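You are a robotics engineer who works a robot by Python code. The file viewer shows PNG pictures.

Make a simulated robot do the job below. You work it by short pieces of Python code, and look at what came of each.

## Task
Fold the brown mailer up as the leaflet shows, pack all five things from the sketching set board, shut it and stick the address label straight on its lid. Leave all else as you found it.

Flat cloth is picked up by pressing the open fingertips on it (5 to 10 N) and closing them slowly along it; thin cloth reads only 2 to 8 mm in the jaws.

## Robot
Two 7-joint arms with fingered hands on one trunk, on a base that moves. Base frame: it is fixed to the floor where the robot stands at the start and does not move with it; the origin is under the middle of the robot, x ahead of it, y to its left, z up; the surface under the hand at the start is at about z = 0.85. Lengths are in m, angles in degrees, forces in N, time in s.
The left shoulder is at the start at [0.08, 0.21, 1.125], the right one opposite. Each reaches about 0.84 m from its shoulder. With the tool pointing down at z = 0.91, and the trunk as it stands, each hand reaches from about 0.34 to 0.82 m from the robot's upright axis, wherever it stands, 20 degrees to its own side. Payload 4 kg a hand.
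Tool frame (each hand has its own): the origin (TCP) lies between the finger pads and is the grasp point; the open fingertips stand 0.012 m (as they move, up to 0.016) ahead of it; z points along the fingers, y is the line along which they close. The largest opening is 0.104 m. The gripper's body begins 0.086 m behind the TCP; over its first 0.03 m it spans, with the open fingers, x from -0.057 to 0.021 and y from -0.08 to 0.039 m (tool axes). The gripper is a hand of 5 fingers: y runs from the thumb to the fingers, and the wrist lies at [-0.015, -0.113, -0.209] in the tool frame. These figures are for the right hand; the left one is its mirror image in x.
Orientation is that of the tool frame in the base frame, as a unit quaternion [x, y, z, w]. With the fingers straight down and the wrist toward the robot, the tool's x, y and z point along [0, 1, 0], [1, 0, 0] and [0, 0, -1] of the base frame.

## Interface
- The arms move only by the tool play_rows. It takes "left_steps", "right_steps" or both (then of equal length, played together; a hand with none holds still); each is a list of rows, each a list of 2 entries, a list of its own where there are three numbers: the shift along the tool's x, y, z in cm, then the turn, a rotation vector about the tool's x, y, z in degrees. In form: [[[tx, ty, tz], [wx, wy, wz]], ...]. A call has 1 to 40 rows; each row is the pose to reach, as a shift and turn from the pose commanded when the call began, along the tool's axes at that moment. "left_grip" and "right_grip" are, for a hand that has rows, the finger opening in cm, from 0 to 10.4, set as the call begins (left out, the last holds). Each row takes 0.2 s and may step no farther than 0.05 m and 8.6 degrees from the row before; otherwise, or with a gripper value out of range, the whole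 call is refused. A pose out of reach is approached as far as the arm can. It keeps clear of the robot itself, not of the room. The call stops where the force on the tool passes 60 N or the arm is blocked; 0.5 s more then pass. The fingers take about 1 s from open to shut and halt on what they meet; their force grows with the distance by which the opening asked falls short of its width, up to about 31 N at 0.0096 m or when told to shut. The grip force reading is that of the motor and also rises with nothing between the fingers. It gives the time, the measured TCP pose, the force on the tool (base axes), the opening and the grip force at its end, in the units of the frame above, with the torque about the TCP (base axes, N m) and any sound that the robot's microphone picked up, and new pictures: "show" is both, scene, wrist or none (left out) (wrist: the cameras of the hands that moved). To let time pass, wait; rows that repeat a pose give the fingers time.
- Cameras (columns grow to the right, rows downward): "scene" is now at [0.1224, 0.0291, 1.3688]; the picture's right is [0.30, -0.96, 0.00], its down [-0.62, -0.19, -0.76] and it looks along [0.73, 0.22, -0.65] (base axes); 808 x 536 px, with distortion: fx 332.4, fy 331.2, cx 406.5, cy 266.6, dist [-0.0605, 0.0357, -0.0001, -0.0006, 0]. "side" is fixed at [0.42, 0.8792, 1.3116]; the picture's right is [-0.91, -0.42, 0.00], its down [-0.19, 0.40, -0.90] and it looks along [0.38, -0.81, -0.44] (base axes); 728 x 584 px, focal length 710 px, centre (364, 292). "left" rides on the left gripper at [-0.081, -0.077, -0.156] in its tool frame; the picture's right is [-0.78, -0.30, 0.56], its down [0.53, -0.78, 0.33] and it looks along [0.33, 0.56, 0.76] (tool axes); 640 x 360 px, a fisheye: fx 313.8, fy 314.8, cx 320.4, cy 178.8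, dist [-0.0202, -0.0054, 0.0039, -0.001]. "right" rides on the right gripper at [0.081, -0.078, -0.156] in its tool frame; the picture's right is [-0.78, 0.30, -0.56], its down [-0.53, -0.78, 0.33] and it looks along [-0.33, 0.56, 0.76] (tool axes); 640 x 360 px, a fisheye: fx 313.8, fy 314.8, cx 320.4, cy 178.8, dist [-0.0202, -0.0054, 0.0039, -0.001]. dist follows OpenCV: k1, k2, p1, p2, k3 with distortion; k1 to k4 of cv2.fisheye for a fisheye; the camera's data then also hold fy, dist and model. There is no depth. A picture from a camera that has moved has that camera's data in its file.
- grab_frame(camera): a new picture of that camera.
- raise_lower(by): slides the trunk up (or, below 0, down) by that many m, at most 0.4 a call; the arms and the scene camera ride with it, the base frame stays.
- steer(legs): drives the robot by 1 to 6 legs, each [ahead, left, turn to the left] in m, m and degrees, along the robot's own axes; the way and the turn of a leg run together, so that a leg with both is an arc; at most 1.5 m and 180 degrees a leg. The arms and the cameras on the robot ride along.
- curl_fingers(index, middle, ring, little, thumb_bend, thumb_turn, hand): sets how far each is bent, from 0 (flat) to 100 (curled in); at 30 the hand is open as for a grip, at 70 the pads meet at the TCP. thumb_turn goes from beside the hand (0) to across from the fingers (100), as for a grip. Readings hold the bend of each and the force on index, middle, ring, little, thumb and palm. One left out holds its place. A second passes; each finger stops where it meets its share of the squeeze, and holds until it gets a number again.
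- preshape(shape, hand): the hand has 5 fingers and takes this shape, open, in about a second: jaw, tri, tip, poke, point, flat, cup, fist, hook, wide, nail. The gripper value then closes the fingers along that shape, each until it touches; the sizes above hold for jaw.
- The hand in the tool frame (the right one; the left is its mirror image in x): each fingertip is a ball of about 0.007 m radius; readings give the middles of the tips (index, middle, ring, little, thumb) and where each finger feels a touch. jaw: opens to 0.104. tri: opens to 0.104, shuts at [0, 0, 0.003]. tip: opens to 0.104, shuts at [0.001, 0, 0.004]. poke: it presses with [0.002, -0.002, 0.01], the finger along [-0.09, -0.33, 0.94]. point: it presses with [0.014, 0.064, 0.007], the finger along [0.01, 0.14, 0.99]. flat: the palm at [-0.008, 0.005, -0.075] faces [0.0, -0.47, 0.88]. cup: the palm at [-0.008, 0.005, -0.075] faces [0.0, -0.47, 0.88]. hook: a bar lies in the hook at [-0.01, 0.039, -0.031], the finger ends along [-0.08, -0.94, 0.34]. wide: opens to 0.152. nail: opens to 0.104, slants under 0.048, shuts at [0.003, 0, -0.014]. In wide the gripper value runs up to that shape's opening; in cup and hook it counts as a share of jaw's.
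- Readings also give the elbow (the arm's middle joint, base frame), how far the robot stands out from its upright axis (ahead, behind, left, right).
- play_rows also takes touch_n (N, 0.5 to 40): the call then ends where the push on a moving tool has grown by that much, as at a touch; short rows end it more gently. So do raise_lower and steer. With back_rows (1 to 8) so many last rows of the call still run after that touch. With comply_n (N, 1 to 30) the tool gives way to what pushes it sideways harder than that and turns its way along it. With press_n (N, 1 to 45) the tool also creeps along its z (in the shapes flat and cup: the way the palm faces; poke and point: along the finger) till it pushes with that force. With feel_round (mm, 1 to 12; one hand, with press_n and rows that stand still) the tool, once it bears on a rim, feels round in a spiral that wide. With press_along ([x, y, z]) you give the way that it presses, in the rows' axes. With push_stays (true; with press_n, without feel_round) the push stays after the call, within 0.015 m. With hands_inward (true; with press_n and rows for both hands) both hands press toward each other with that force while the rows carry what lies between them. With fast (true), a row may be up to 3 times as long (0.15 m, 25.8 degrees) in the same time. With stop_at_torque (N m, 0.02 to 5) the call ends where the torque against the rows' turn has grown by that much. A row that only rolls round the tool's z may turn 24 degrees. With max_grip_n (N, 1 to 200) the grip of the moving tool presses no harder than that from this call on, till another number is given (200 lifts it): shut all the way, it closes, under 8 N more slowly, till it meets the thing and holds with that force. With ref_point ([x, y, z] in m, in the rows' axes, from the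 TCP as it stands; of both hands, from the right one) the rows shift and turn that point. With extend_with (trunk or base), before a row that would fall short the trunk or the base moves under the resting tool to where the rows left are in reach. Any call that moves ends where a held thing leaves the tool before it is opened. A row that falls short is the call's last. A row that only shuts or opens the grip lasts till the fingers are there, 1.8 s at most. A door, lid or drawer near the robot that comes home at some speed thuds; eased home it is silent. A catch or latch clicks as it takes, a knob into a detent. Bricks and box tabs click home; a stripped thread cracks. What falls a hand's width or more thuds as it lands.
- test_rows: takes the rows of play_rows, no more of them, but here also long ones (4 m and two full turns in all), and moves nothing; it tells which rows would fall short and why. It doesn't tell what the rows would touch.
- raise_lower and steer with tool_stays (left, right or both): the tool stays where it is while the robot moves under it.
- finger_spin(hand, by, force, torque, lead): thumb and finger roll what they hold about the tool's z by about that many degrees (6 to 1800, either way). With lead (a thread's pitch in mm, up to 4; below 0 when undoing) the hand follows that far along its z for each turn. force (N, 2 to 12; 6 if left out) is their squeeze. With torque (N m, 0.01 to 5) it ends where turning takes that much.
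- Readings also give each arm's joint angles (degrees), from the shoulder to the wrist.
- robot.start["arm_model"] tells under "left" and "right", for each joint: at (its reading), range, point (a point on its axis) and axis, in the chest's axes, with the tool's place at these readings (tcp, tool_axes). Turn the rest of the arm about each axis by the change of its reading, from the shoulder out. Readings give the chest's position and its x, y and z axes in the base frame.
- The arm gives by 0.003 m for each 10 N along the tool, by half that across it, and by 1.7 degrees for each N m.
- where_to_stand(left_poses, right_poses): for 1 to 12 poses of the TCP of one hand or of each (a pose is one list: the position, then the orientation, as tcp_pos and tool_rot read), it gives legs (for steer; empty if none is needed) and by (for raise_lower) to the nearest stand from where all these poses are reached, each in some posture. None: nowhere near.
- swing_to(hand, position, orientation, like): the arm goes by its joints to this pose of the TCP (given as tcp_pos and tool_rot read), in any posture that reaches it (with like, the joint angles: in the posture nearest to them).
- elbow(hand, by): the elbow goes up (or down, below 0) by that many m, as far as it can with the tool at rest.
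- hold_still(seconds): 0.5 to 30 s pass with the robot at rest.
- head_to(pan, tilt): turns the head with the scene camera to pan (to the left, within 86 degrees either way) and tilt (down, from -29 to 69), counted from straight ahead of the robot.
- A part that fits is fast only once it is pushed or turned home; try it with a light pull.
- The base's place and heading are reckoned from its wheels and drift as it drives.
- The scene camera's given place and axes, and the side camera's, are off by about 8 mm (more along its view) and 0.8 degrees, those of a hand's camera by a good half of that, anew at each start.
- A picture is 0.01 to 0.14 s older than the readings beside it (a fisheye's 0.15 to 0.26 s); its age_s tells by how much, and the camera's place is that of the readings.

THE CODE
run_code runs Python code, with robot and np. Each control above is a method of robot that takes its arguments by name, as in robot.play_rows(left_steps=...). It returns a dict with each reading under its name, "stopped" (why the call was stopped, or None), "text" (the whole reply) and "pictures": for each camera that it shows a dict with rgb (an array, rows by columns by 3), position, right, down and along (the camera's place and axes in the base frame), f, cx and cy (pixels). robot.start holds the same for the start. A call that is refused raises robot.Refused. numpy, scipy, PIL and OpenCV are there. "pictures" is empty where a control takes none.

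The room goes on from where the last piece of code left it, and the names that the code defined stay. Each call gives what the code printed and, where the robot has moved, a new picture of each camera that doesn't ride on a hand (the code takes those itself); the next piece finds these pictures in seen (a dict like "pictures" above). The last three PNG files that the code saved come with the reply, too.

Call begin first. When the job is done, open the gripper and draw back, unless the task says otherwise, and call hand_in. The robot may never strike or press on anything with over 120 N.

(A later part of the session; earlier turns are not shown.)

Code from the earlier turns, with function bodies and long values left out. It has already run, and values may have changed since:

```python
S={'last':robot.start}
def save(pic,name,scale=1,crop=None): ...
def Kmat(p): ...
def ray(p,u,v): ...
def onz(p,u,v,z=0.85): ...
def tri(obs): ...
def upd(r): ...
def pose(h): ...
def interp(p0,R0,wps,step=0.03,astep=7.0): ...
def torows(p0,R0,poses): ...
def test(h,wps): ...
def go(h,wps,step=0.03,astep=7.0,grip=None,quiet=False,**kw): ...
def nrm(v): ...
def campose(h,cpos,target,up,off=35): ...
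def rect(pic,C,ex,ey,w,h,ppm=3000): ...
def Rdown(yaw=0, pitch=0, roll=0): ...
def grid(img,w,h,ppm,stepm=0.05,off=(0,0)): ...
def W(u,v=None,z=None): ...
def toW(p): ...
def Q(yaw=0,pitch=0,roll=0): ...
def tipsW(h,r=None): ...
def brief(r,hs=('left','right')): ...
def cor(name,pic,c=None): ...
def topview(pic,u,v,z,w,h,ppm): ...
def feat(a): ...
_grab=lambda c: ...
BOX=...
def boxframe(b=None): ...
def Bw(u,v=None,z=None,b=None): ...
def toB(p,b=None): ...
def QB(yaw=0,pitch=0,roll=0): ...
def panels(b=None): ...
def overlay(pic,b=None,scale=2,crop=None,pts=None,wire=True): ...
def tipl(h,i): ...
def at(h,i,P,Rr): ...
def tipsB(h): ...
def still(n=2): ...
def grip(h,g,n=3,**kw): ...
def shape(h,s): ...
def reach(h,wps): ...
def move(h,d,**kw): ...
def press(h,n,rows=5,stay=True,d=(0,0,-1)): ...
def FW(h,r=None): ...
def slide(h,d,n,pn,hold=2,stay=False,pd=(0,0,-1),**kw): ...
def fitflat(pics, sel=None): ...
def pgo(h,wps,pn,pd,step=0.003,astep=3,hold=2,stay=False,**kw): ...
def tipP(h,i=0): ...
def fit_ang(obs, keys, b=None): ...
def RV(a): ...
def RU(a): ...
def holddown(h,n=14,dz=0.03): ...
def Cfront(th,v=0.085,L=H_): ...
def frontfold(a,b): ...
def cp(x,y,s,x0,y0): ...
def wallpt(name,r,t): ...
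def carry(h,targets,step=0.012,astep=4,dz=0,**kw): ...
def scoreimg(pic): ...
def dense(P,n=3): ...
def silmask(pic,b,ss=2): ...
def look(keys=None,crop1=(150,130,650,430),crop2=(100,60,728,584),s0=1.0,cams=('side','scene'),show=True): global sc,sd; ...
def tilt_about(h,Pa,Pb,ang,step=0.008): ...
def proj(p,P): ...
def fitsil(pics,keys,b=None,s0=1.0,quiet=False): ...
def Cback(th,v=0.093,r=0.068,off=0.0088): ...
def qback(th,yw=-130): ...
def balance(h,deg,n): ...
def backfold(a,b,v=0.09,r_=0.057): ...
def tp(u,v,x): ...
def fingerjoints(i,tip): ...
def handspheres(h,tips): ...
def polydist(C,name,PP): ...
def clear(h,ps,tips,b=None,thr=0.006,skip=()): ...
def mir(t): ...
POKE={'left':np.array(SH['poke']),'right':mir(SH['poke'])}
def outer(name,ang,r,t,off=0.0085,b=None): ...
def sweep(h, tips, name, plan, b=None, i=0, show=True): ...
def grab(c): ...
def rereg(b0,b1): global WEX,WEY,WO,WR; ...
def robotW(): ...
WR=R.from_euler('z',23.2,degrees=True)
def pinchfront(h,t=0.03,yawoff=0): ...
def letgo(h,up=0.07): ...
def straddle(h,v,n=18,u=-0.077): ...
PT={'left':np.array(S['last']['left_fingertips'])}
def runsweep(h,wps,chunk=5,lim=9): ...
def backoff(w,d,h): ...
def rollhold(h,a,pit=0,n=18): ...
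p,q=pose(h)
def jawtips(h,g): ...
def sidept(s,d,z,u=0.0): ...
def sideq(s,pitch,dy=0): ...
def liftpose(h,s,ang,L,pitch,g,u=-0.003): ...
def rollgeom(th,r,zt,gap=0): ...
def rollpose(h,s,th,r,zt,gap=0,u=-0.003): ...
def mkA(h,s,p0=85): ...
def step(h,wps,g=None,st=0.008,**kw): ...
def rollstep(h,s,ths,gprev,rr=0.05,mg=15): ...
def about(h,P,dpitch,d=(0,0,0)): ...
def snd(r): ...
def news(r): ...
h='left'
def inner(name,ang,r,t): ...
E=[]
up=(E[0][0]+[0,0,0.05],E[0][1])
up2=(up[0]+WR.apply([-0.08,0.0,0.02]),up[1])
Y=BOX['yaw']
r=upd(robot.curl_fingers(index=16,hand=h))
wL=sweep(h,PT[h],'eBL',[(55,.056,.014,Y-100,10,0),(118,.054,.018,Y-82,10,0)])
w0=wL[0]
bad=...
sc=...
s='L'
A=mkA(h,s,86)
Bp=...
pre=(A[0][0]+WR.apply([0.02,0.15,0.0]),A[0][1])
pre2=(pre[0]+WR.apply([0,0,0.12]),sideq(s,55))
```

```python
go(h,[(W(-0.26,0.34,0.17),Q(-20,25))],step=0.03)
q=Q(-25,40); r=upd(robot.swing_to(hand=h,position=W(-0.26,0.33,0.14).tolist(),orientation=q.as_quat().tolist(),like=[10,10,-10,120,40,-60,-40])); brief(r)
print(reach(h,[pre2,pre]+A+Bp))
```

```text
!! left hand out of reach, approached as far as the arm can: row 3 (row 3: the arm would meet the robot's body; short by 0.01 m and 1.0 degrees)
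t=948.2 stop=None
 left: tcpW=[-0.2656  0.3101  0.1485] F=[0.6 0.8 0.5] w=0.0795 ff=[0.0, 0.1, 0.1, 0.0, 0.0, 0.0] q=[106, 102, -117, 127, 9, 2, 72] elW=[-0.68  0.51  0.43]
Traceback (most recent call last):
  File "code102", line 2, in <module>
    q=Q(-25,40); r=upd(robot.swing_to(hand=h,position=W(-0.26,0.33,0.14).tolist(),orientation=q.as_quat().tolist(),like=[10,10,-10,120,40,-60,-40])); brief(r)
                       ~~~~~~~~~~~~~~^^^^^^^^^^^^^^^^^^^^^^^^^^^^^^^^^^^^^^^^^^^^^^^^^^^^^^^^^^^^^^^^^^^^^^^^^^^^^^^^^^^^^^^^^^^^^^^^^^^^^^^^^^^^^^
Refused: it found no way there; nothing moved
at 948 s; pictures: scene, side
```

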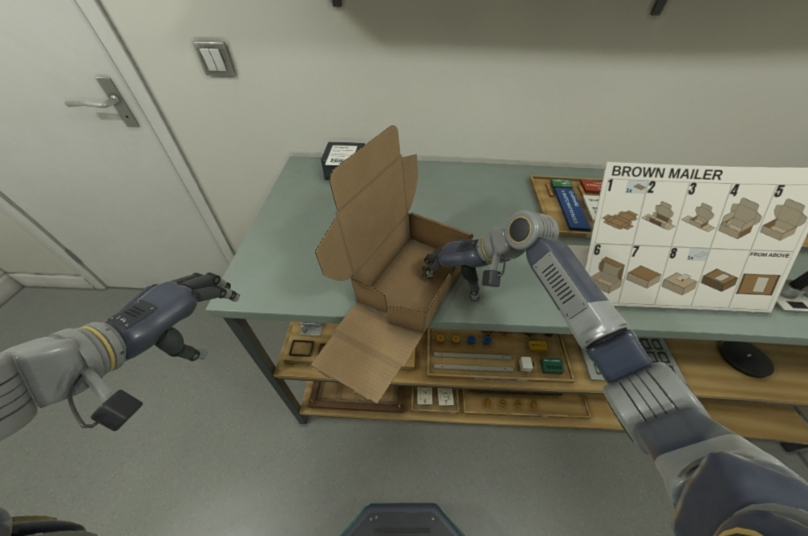

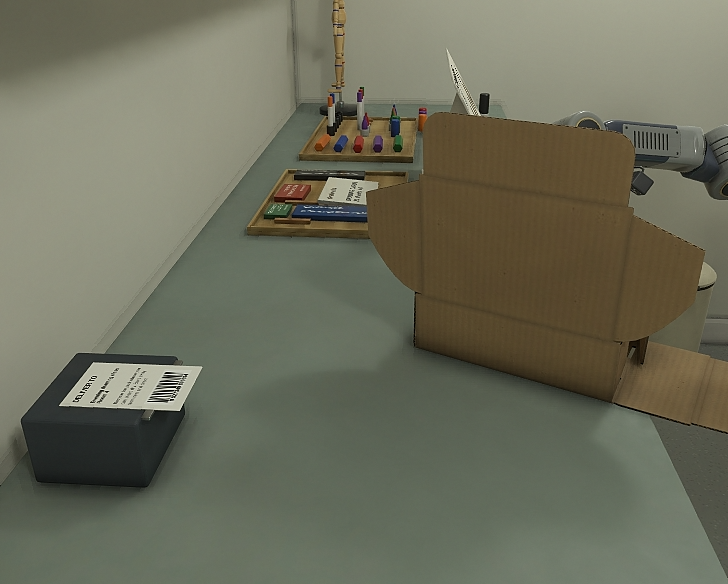

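```python
go(h,[(W(-0.14,0.35,0.15),Q(-15,15))],step=0.03)
r=upd(robot.elbow(hand=h,by=-0.35)); brief(r,(h,))
back=(W(-0.23,0.30,0.08),Q(-25,35))
print(reach(h,[back,pre2,pre]+A+Bp))
```

```text
!! left hand out of reach, approached as far as the arm can: row 1 (row 1: the arm would meet the robot's body; short by 0.011 m and 1.0 degrees)
t=951.1 stop=None
 left: tcpW=[-0.2493  0.3149  0.1494] F=[-0.1  0.1  0.3] w=0.0795 ff=[0.1, 0.0, 0.1, 0.0, 0.0, 0.1] q=[102, 103, -117, 125, 11, 1, 74] elW=[-0.66  0.51  0.44]
t=953.5 stop=None
 left: tcpW=[-0.2519  0.3112  0.1507] F=[-0.2  0.8 -0.1] w=0.0795 ff=[0.1, 0.0, 0.0, 0.0, 0.0, 0.0] q=[106, 95, -112, 125, -80, 9, 160] elW=[-0.68  0.51  0.4 ]
left hand would fall short: row 2, 6, 7, 8, 9, 10, 11, 12, 13, 25 (row 2: joint 1 at its end (1 is at the shoulder); short by 0.06 m and 20.0 degrees; another posture of the arm reaches the last pose; with extend_with the robot looks for a place from which the rows are in reach)
False
at 954 s; pictures: scene, side
```

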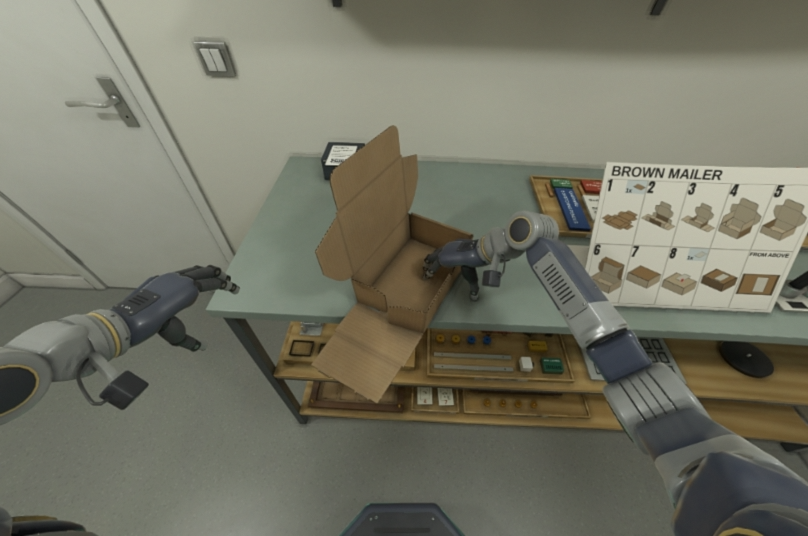

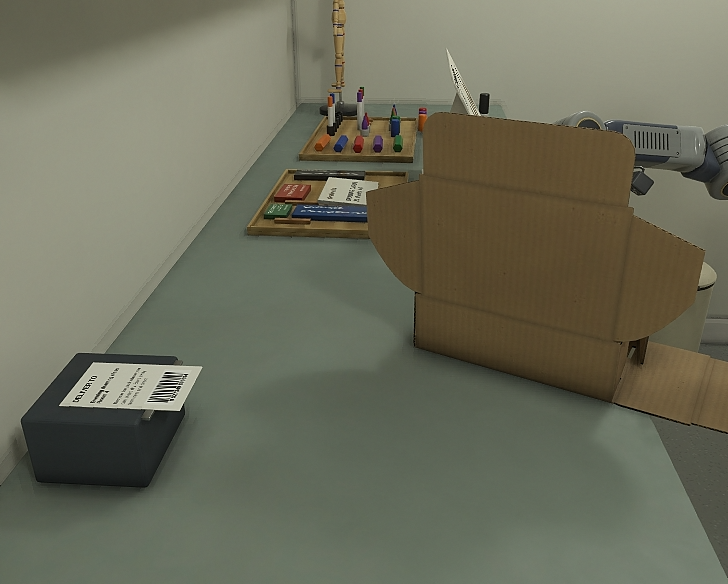

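```python
p,q=pose(h)
for d,qq in (([0.1,0,0],q),([0.1,-0.03,-0.03],q),([0.08,0,-0.05],Q(-15,15)),([0.1,0.03,0.0],Q(-15,5)),([0.0,0,-0.04],q)):
    print(d,reach(h,interp(p,q,[(p+WR.apply(d),qq)],0.02,5)))
```

```text
[0.1, 0, 0] True
[0.1, -0.03, -0.03] True
[0.08, 0, -0.05] True
left hand would fall short: row 1, 2, 3, 4, 5, 6 (row 1: the arm would meet the robot's body; short by 0.013 m and 3.0 degrees; another posture of the arm reaches the last pose; with extend_with the robot looks for a place from which the rows are in reach)
[0.1, 0.03, 0.0] False
[0.0, 0, -0.04] True
at 956 s; pictures: scene, side
```

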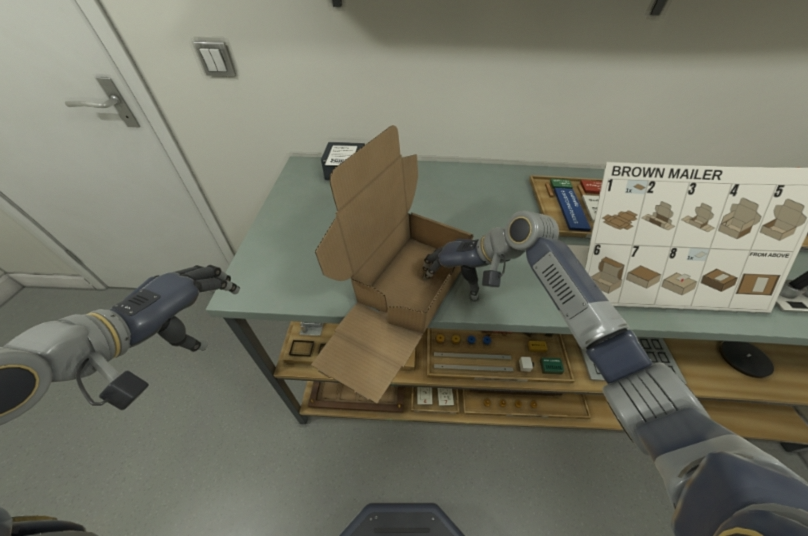

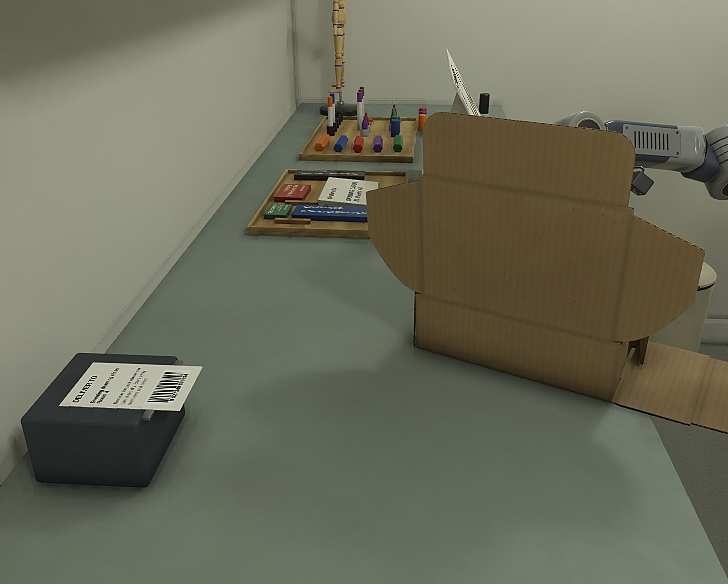

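```python
go(h,[(p+WR.apply([0.13,0,-0.03]),q)],step=0.02)
r=upd(robot.elbow(hand=h,by=-0.35)); brief(r,(h,))
back=(W(-0.23,0.30,0.08),Q(-25,35))
print(reach(h,[back,pre2,pre]+A+Bp))
```

```text
t=960.1 stop=None
 left: tcpW=[-0.1214  0.3202  0.1183] F=[ 0.2 -0.4 -0.2] w=0.0795 ff=[0.0, 0.0, 0.1, 0.0, 0.1, 0.1] q=[85, 68, -93, 101, -104, 30, 171] elW=[-0.57  0.51  0.25]
t=962.3 stop=None
 left: tcpW=[-0.1217  0.3174  0.1188] F=[ 0.6 -0.7  0.2] w=0.0795 ff=[0.0, 0.0, 0.1, 0.0, 0.0, 0.0] q=[51, 25, -25, 101, -130, 74, 144] elW=[-0.52  0.32  0.09]
left hand would fall short: row 23, 24, 25 (row 23: joint 5, 7 at its end (1 is at the shoulder); short by 0.007 m and 8.0 degrees; another posture of the arm reaches the last pose; with extend_with the robot looks for a place from which the rows are in reach)
False
at 962 s; pictures: scene, side
```

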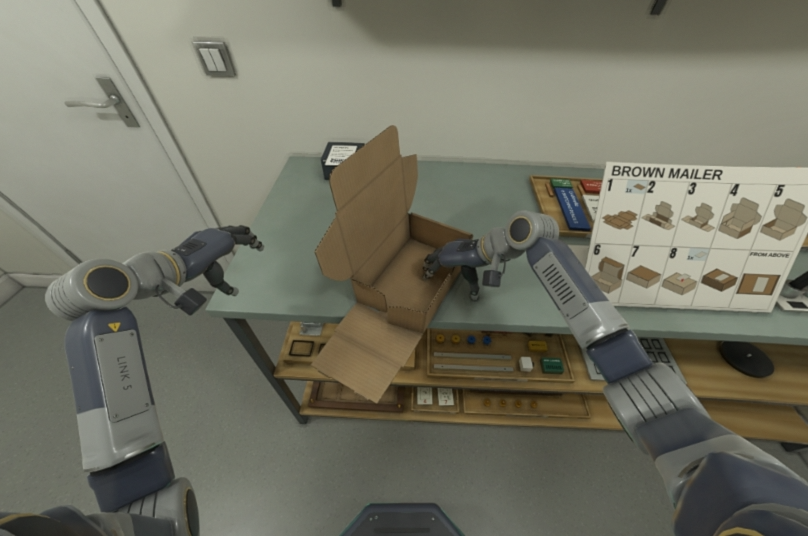

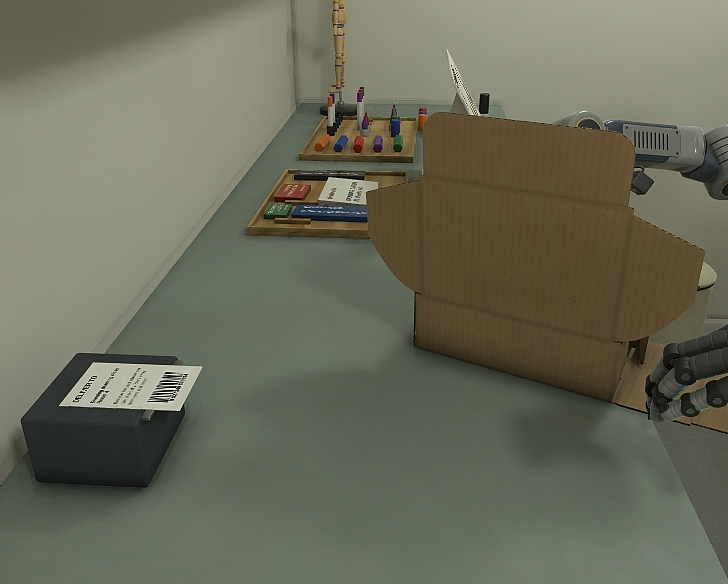

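```python
tg=(W(-0.15,0.38,0.17),Q(10,70)); print(reach(h,[tg])); r=go(h,[tg],step=0.03)
j=np.array(r['left_joint angles']); like=j.copy(); like[4]=j[4]+180; like[5]=-j[5]; like[6]=j[6]-180; print(like)
if abs(j[5])<35:
    p,q=pose(h); r=upd(robot.swing_to(hand=h,position=p.tolist(),orientation=q.as_quat().tolist(),like=like.tolist())); brief(r,(h,))
print(reach(h,[back,pre2,pre]+A+Bp))
```

```text
True
t=966.9 stop=None
 left: tcpW=[-0.1483  0.3815  0.1693] F=[ 0.6 -0.1  0.5] w=0.0795 ff=[0.0, 0.1, 0.1, 0.0, 0.1, 0.0] q=[57, -9, -22, 106, -72, 26, 74] elW=[-0.62  0.18  0.07]
[  57.2   -8.7  -21.5  106.5  108.5  -26.3 -105.7]
t=971.5 stop=None
 left: tcpW=[-0.1477  0.381   0.1703] F=[0.5 0.6 1.4] w=0.0795 ff=[0.1, 0.0, 0.1, 0.0, 0.0, 0.1] q=[55, -8, -20, 106, 109, -26, -106] elW=[-0.62  0.19  0.07]
True
at 972 s; pictures: scene, side
```

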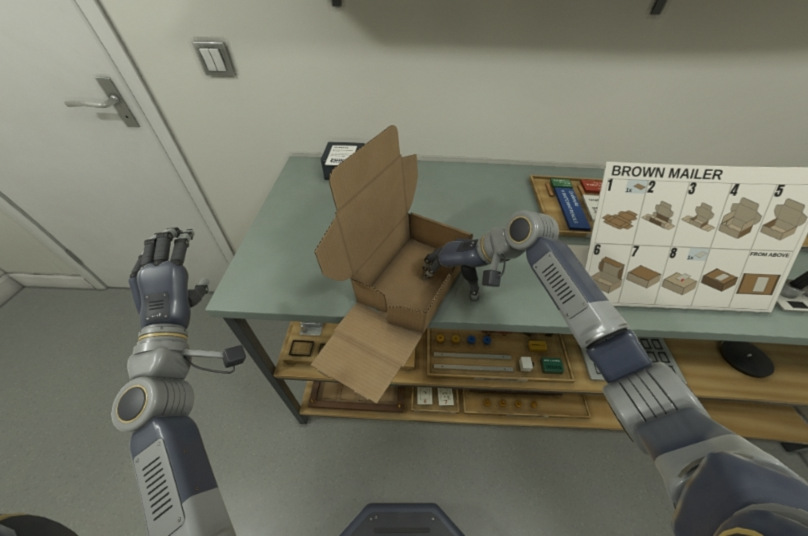

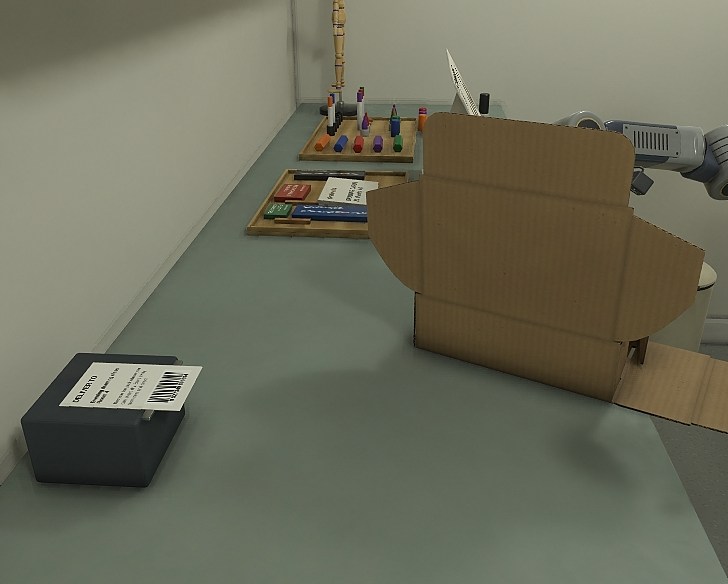

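```python
back=(W(-0.23,0.30,0.08),Q(-20,50))
go(h,[back,pre2,pre],step=0.03,grip=8.0); go(h,[A[0]],step=0.02)
print(reach(h,A[1:]+Bp))
ok=True
for k in (1,4,7,10):
    step(h,A[k:k+3])
    if np.linalg.norm(FW(h))>5: ok=False; break
g=8.0
if ok:
  for ths in ([10,20],[30,40],[50,60],[70,80]):
    g,r=rollstep(h,s,ths,g)
    if np.linalg.norm(FW(h))>6: break
BOX.update(sL=90,tL=40,iL=40,eBL=90,eFL=90)
look(None,crop1=(280,200,550,420),crop2=(350,150,728,480)); save(grab('left'),'b',2); save(grab('right'),'c',2)
```

```text
t=977.2 stop=None
 left: tcpW=[-0.2674  0.2629 -0.083 ] F=[-0.2 -0.2 -0.1] w=0.0795 ff=[0.1, 0.1, 0.0, 0.1, 0.1, 0.0] q=[52, 9, -3, 24, 119, -111, -146] elW=[-0.56  0.25  0.06]
t=979.3 stop=None
 left: tcpW=[-0.2825  0.1139 -0.0796] F=[-0.5 -0.1 -0.2] w=0.0795 ff=[0.1, 0.1, 0.0, 0.0, 0.1, 0.0] q=[37, -8, -21, 39, 142, -97, -160] elW=[-0.64  0.2   0.07]
True
mid [0.0071 0.258  0.022 ] th [-0.0046  0.2648 -0.072 ] FB [-0.  -0.2 -0.3] [0.1, 0.7, 0.1, 0.1, 0.0, 0.0] w 0.0793 | oth [-0.3  0.  17.8]  
mid [0.0098 0.2366 0.074 ] th [-0.0018  0.2415 -0.0201] FB [ 0.3  0.5 -1. ] [1.2, 0.1, 0.0, 0.0, 0.0, 0.0] w 0.0788 | oth [-0.2  0.7 16.9]  
mid [0.0082 0.1988 0.1127] th [-0.0032  0.2083  0.0189] FB [ 0.8  1.  -0.1] [1.0, 0.0, 0.1, 0.0, 0.0, 0.0] w 0.0782 | oth [-0.4  0.6 18.6]  
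mid [0.0067 0.148  0.1349] th [-0.0052  0.1616  0.0405] FB [0.1 0.8 0.2] [0.1, 0.8, 0.0, 0.1, 0.1, 0.1] w 0.0781 | oth [-0.7  1.2 18.7]  
20 mid [0.0088 0.1136 0.1349] th [-0.0034  0.142   0.0385] FB [-0.3  0.9  0.7] [0.0, 1.1, 0.0, 0.1, 0.0, 0.0] w 0.0841 | oth [-0.3  0.6 18.3]  
40 mid [0.0078 0.0964 0.1306] th [-0.0047  0.1393  0.0392] FB [-0.2  1.9  0.5] [0.1, 1.8, 0.0, 0.1, 0.1, 0.0] w 0.0841 | oth [-0.5  0.4 18.8]  
60 mid [0.0084 0.082  0.1206] th [-0.0026  0.1351  0.0411] FB [0.6 1.5 1. ] [0.1, 2.1, 0.2, 0.1, 0.1, 0.0] w 0.0798 | oth [-0.8  0.8 18.7]  
80 mid [0.0092 0.0713 0.1025] th [-0.0026  0.1355  0.0384] FB [0.3 1.1 1.8] [0.2, 1.6, 0.0, 0.1, 0.0, 0.1] w 0.0737 | oth [-0.6 -0.6 18.6]
at 1004 s; pictures: scene, side, a.png, b.png, c.png
```

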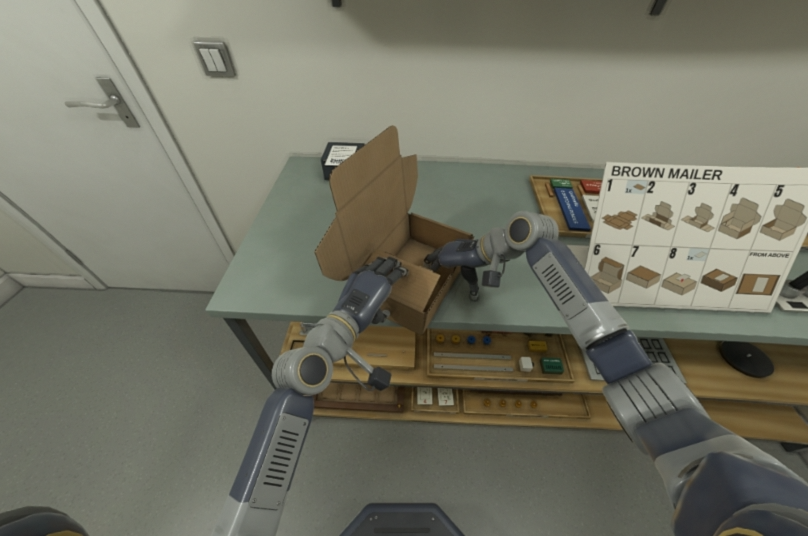

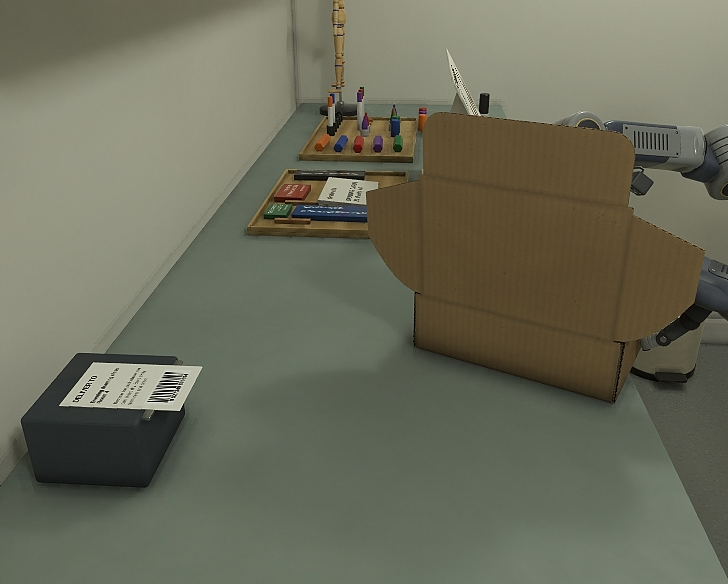

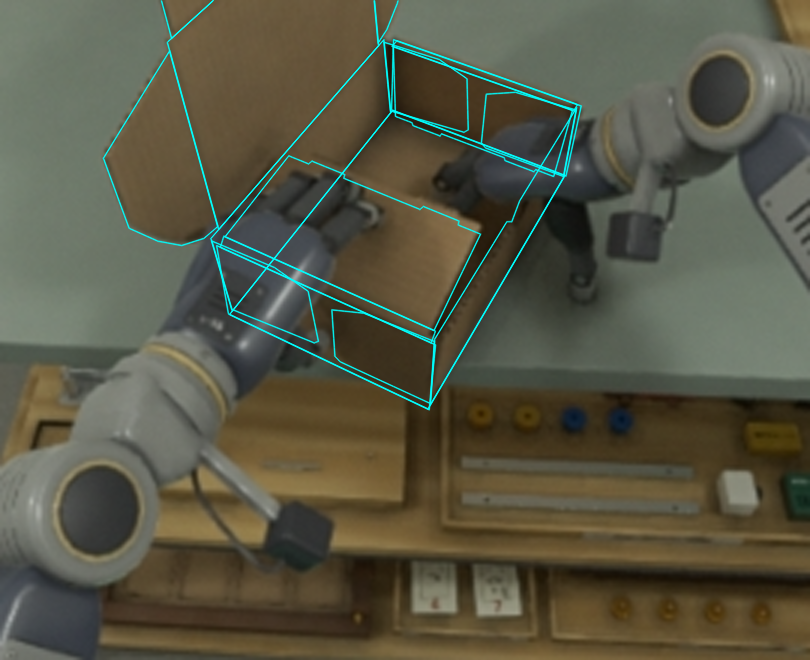

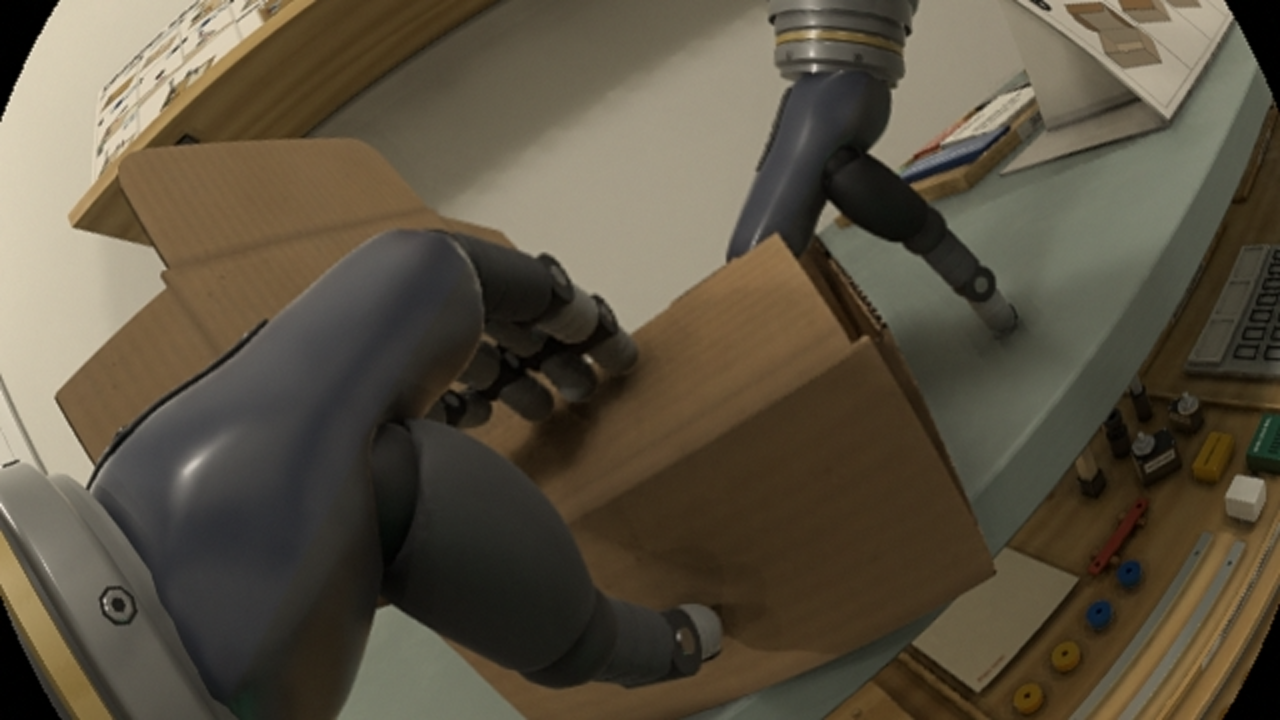

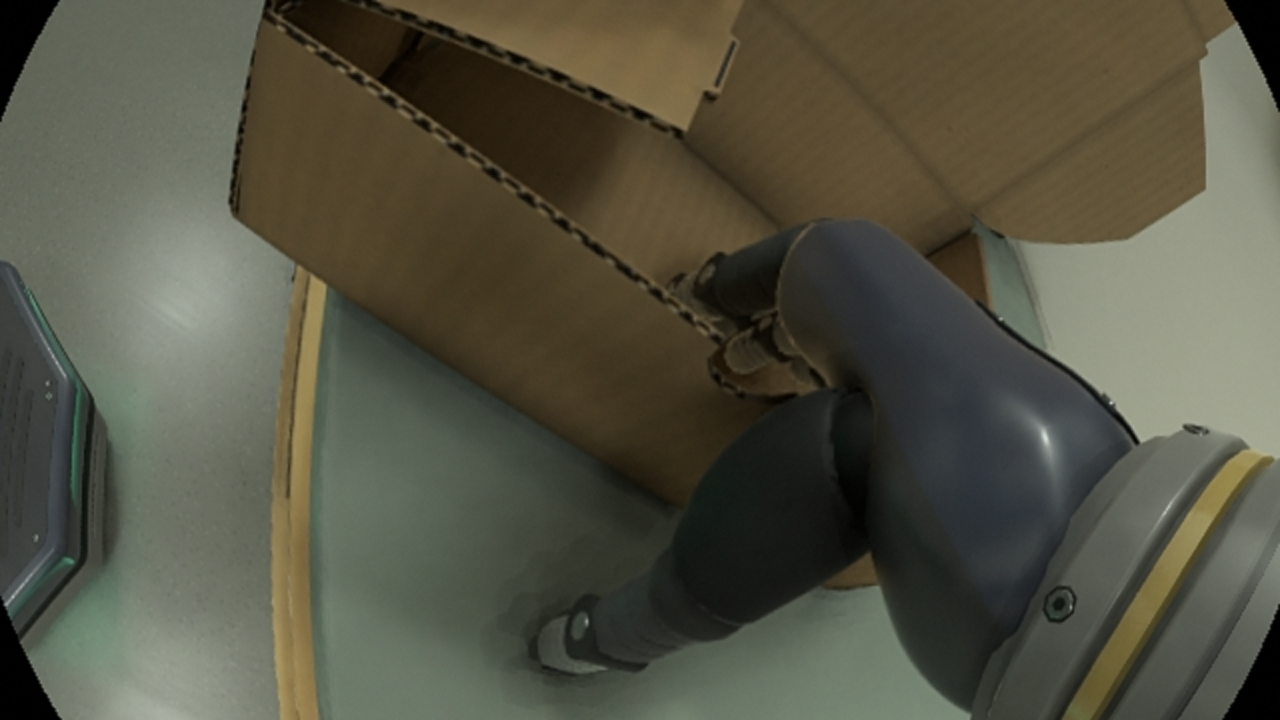

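```python
def rollstep2(h,s,th,gprev,mg=15):
    rr=np.interp(th,[100,160],[0.05,0.057]); zt=np.interp(th,[0,100,160],[0.042,0.037,0.025])
    w,g,pit=rollpose(h,s,th,rr,zt,gap=0.0005)
    gg=round(float(g),2) if abs(g-gprev)>=0.32 else None
    print(th,round(pit),end=' '); r=step(h,[w],g=gg,st=0.006,max_grip_n=mg)
    return (gg if gg is not None else gprev),r
for th in (90,100,110,120,130,140,150,158,164):
    g,r=rollstep2(h,s,th,g)
    if np.linalg.norm(FW(h))>6: break
save(grab('left'),'b',2); save(grab('right'),'c',2)
```

```text
90 41 mid [0.009  0.066  0.0912] th [-0.0023  0.1327  0.0363] FB [-0.1  0.4  1.8] [0.6, 1.1, 0.1, 0.1, 0.0, 0.1] w 0.07 | oth [-0.6  0.6 18.8]  
100 35 mid [0.0079 0.0682 0.0832] th [-0.0028  0.1349  0.0381] FB [ 0.1 -0.6  2. ] [0.8, 1.1, 0.0, 0.1, 0.0, 0.0] w 0.066 | oth [-0.9  0.3 19. ]  
110 30 mid [0.0073 0.0681 0.0753] th [-0.0038  0.1374  0.0366] FB [ 0.3 -0.6  1.6] [0.9, 1.0, 0.0, 0.0, 0.0, 0.0] w 0.0623 | oth [-0.5  0.4 18.9]  
120 25 mid [0.0061 0.0674 0.0642] th [-0.0038  0.1335  0.0328] FB [-0.1  0.1  1.6] [0.4, 1.2, 0.1, 0.0, 0.0, 0.2] w 0.0583 | oth [ 0.3  0.9 18.6]  
130 20 mid [0.0089 0.0716 0.0532] th [-0.0015  0.1322  0.0324] FB [-1.1  0.   2.5] [0.9, 0.5, 0.4, 0.0, 0.4, 0.0] w 0.0474 | oth [ 0.7  0.5 18.9]  
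140 16 mid [0.0072 0.0727 0.0458] th [-0.0043  0.1346  0.0277] FB [ 0.8 -0.7  1.5] [0.8, 0.3, 0.5, 0.0, 0.0, 0.1] w 0.0462 | oth [-0.4 -0.  18.6]  
150 11 mid [0.0085 0.0797 0.0372] th [-0.0028  0.1317  0.0272] FB [-0.3  0.5  1.5] [1.0, 0.4, 0.2, 0.1, 1.0, 0.0] w 0.0354 | oth [ 0.1  0.1 18.7]  
158 7 mid [0.0081 0.0871 0.0294] th [-0.0036  0.1319  0.0255] FB [0.1 0.7 2. ] [1.0, 0.1, 0.0, 0.0, 0.1, 0.1] w 0.0328 | oth [-0.1  0.7 19.2]  
164 4 mid [0.009  0.0922 0.0284] th [-0.0012  0.1373  0.027 ] FB [ 0.1 -1.   0.3] [0.9, 0.4, 0.0, 0.0, 0.1, 0.0] w 0.027 | oth [-0.1  0.6 18.9]
at 1024 s; pictures: scene, side, b.png, c.png
```

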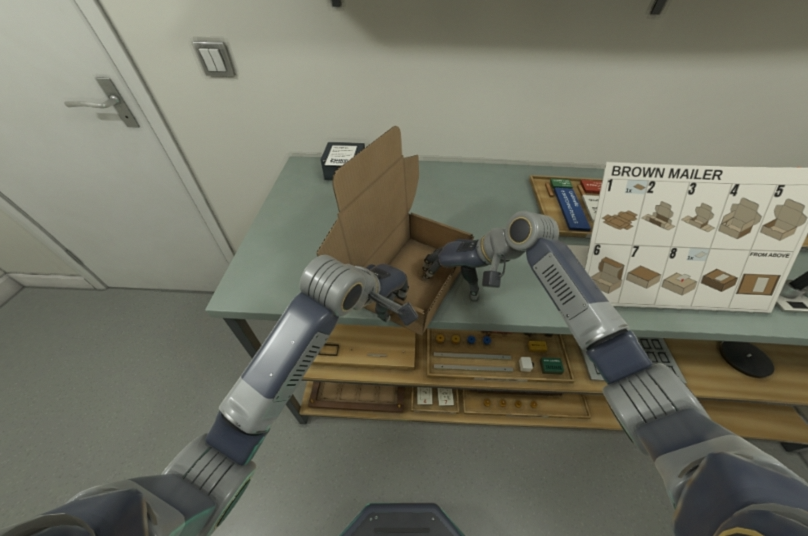

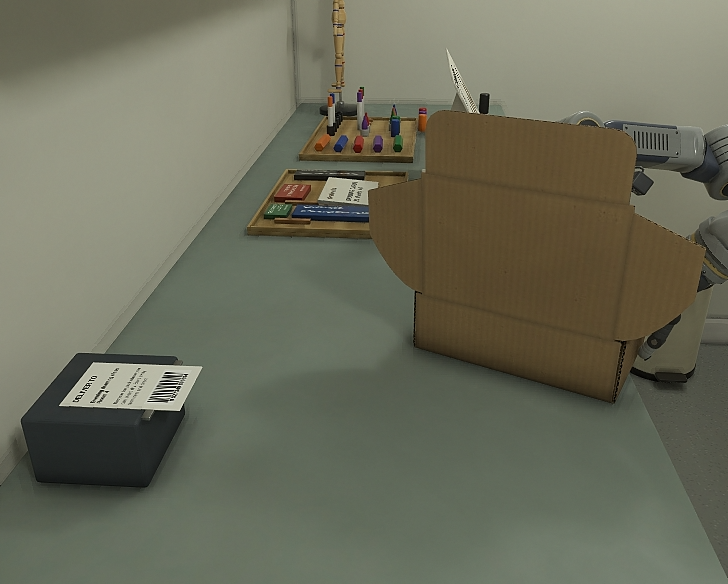

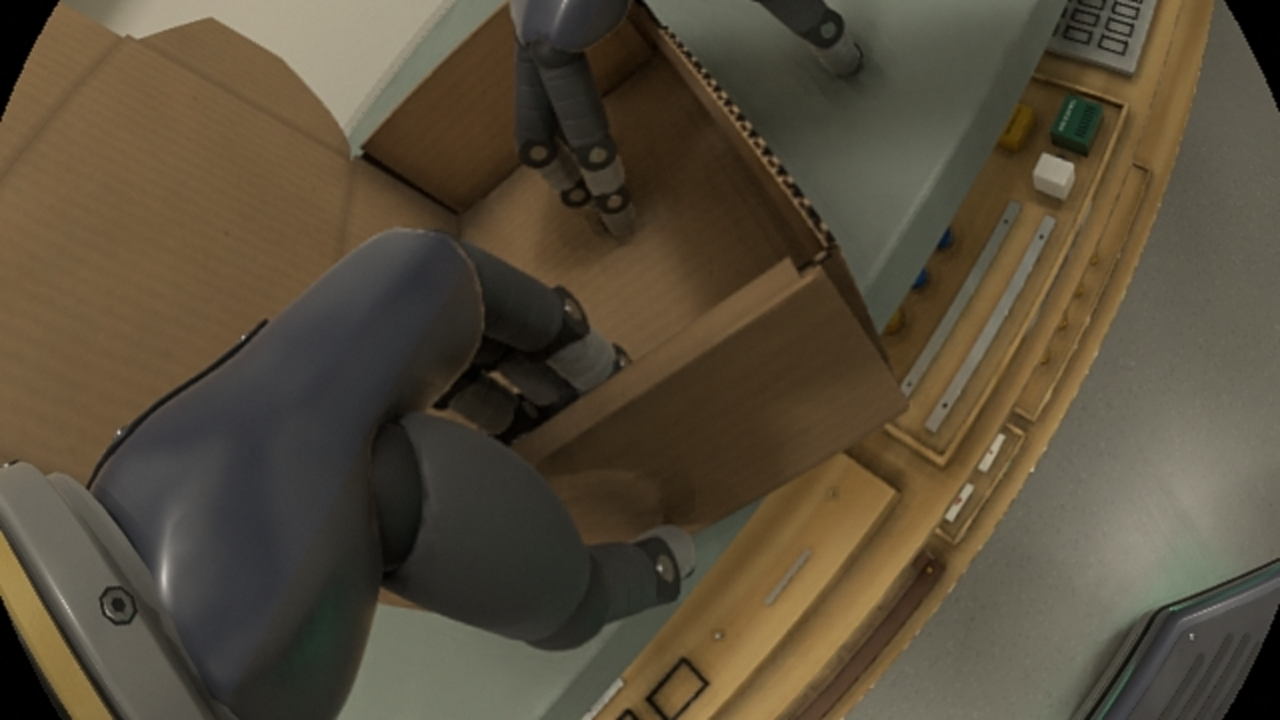

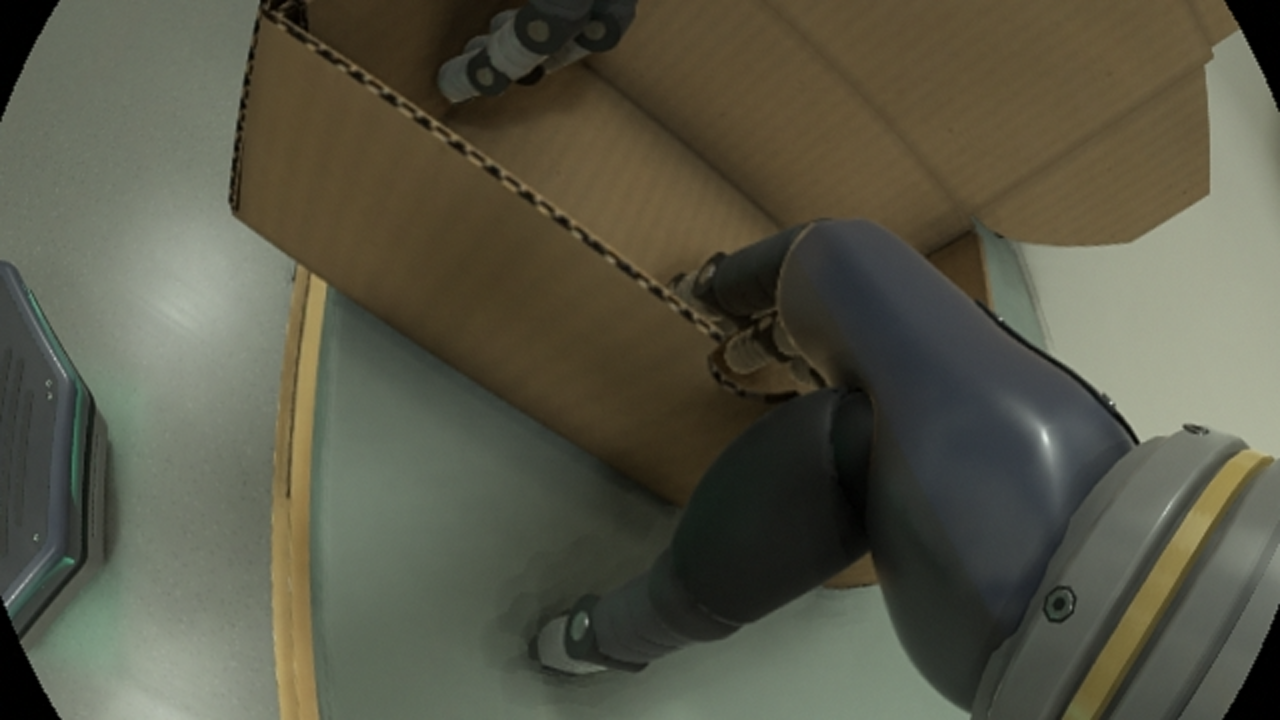

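```python
def sq(h,mg,g=0.0,n=5,**kw):
    r=upd(robot.play_rows(**{h+'_steps':still(n),h+'_grip':g},max_grip_n=mg,**kw)); T=np.array(r[h+'_fingertips']); print(mg,r[h+'_grip_width'],round(T[1,1]-T[4,1],4),r[h+'_finger forces'],FW(h),r.get('heard')); return r
sq(h,6,comply_n=3)
Pt=W(tipsW(h)[4]); step(h,[about(h,Pt,-4,(0,0.0,0.0005))],st=0.002)
for mg in (12,18,24,30):
    r=sq(h,mg,comply_n=3)
    if r[h+'_grip_width']<0.013: break
```

```text
6 0.0244 0.0376 [2.6, 1.3, 1.3, 0.0, 4.6, 0.0] [ 0.5  -0.84 -0.18] None
mid [0.0083 0.0931 0.0304] th [-0.002   0.1307  0.0272] FB [-0.3  0.6 -3.3] [1.9, 0.9, 0.8, 0.0, 4.5, 0.0] w 0.0242 | oth [-0.1  0.5 17.8]  
12 0.0222 0.0341 [4.6, 2.3, 0.8, 0.3, 9.5, 0.0] [-0.89  0.16 -2.34] None
18 0.0213 0.0333 [7.4, 3.7, 1.3, 0.1, 14.5, 0.0] [-1.15  0.96 -2.57] None
24 0.0195 0.0308 [8.8, 4.3, 1.8, 0.9, 19.5, 0.1] [-3.3   1.92 -2.76] None
30 0.0161 0.0274 [12.3, 5.6, 2.1, 1.0, 24.4, 0.0] [-3.32  2.51 -1.86] None
at 1035 s; pictures: scene, side
```

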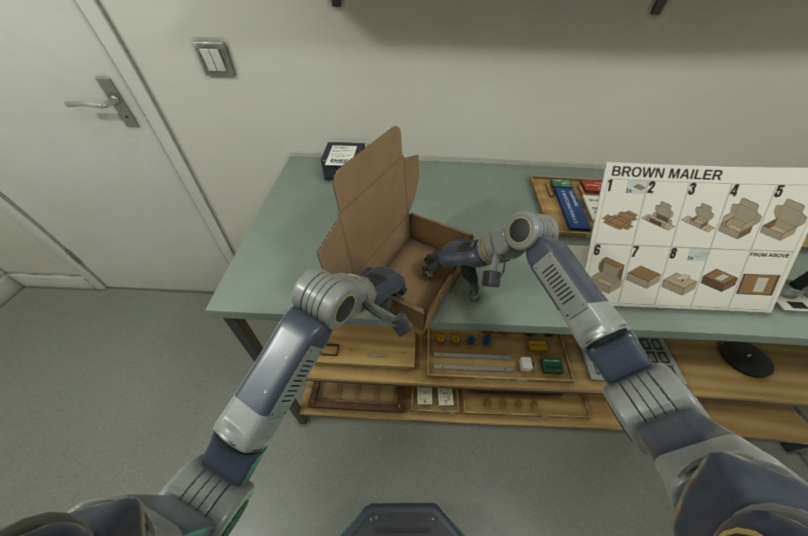

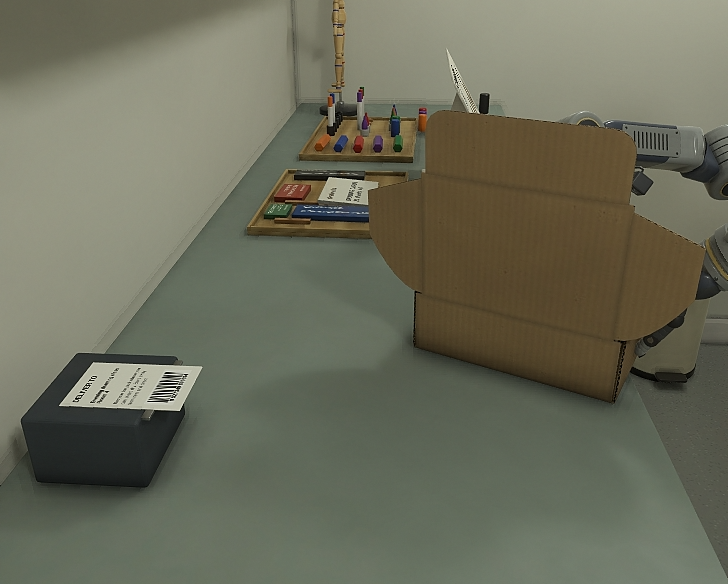

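```python
r=sq(h,200,n=6,comply_n=3)
for k in range(3):
    if S['last'][h+'_grip_width']<0.0125: break
    Pt=W(tipsW(h)[4]); r=step(h,[about(h,Pt,0,(0,0.0018,0.0))],st=0.001); print(r.get('heard'))
```

```text
200 0.0111 0.019 [12.0, 4.9, 1.1, 1.3, 25.5, 0.0] [-3.73  2.19 -0.11] None
at 1039 s; pictures: scene, side
```

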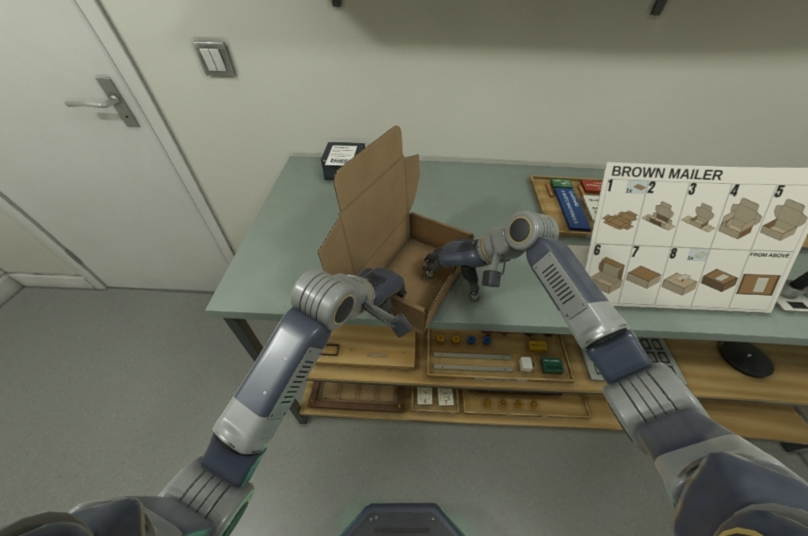

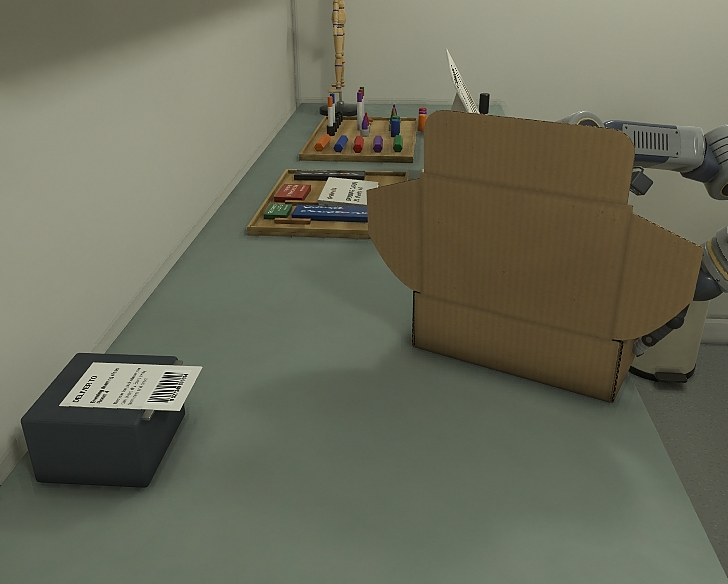

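```python
for mg in (15,7,3,1): sq(h,mg)
```

```text
15 0.0122 0.02 [4.3, 1.5, 0.1, 0.9, 12.0, 0.0] [-4.96  2.53 -0.13] None
7 0.0129 0.0215 [0.6, 0.1, 0.3, 0.8, 5.2, 0.0] [-3.93  1.67 -0.02] click, click
3 0.014 0.0256 [0.1, 0.2, 0.2, 0.3, 2.5, 0.0] [-2.44  0.81 -0.02] click, click
1 0.0126 0.027 [0.0, 0.1, 0.1, 0.3, 0.8, 0.0] [-0.55  0.17  0.41] None
at 1047 s; pictures: scene, side
```

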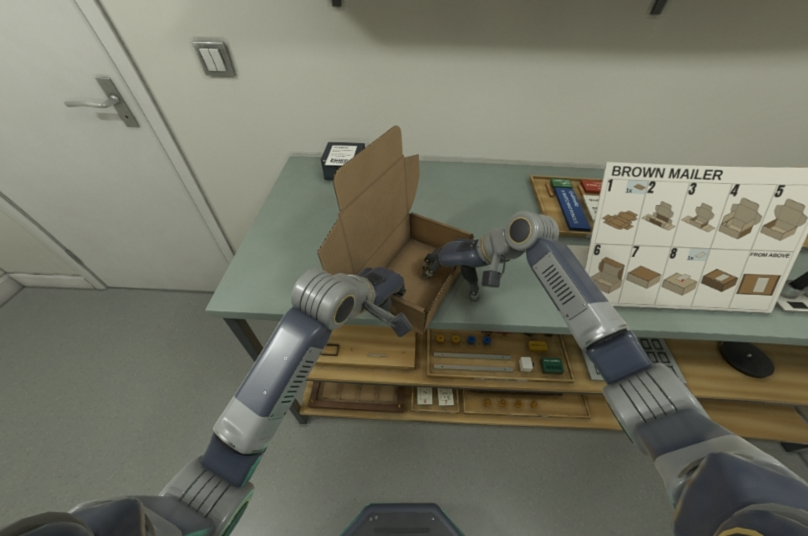

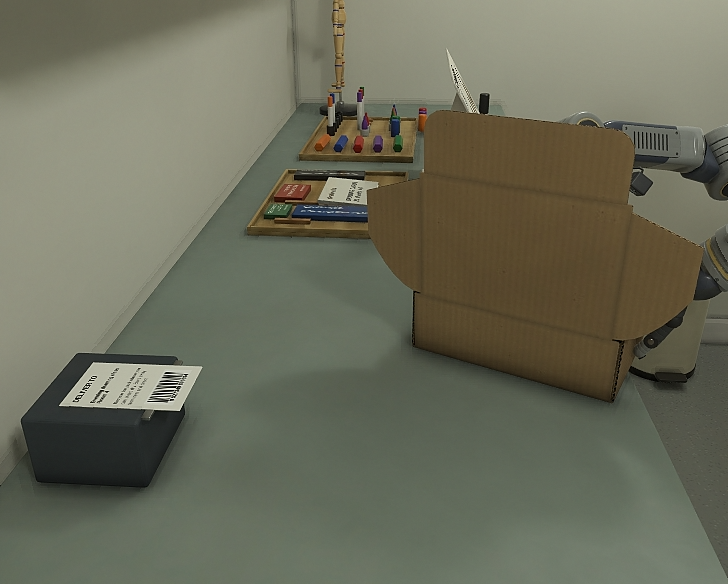

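```python
r=grip(h,5.0,n=5,max_grip_n=200); print(r.get('heard'))
r=move(h,[0,0,0.10],step=0.015,quiet=True); print(r.get('heard'))
go(h,[(W(-0.2,0.16,0.16),Q(-30,5))],step=0.03,quiet=True); go(h,[(W(-0.19,0.26,0.14),Q(-30,10))],step=0.03)
move('right',[0,0,0.11],step=0.015)
BOX.update(sL=90,tL=90,iL=90,eFL=90,eBL=90,back=85)
look(['u','v','yaw','back'],crop1=(280,200,550,420),crop2=(350,100,728,480),s0=0.5); save(grab('right'),'c',2)
```

```text
click, click
None
t=1056.4 stop=None
 left: tcpW=[-0.1904  0.2606  0.139 ] F=[0.1 0.5 0.1] w=0.0497 ff=[0.0, 0.1, 0.1, 0.0, 0.1, 0.0] q=[44, 28, -24, 114, 44, -98, -25] elW=[-0.49  0.32  0.09]
t=1058.4 stop=None
 right: tcpW=[-0.0754 -0.0857  0.1115] F=[ 0.2 -0.8 -0.6] w=0.0966 ff=[0.0, 0.1, 0.0, 0.0, 0.0, 0.0] q=[26, 60, -50, 71, 66, -81, -34] elW=[-0.37 -0.32  0.2 ]
sil {'u': -0.0495, 'v': -0.0085, 'yaw': 58.6, 'back': 85.0}
at 1060 s; pictures: scene, side, a.png, b.png, c.png
```

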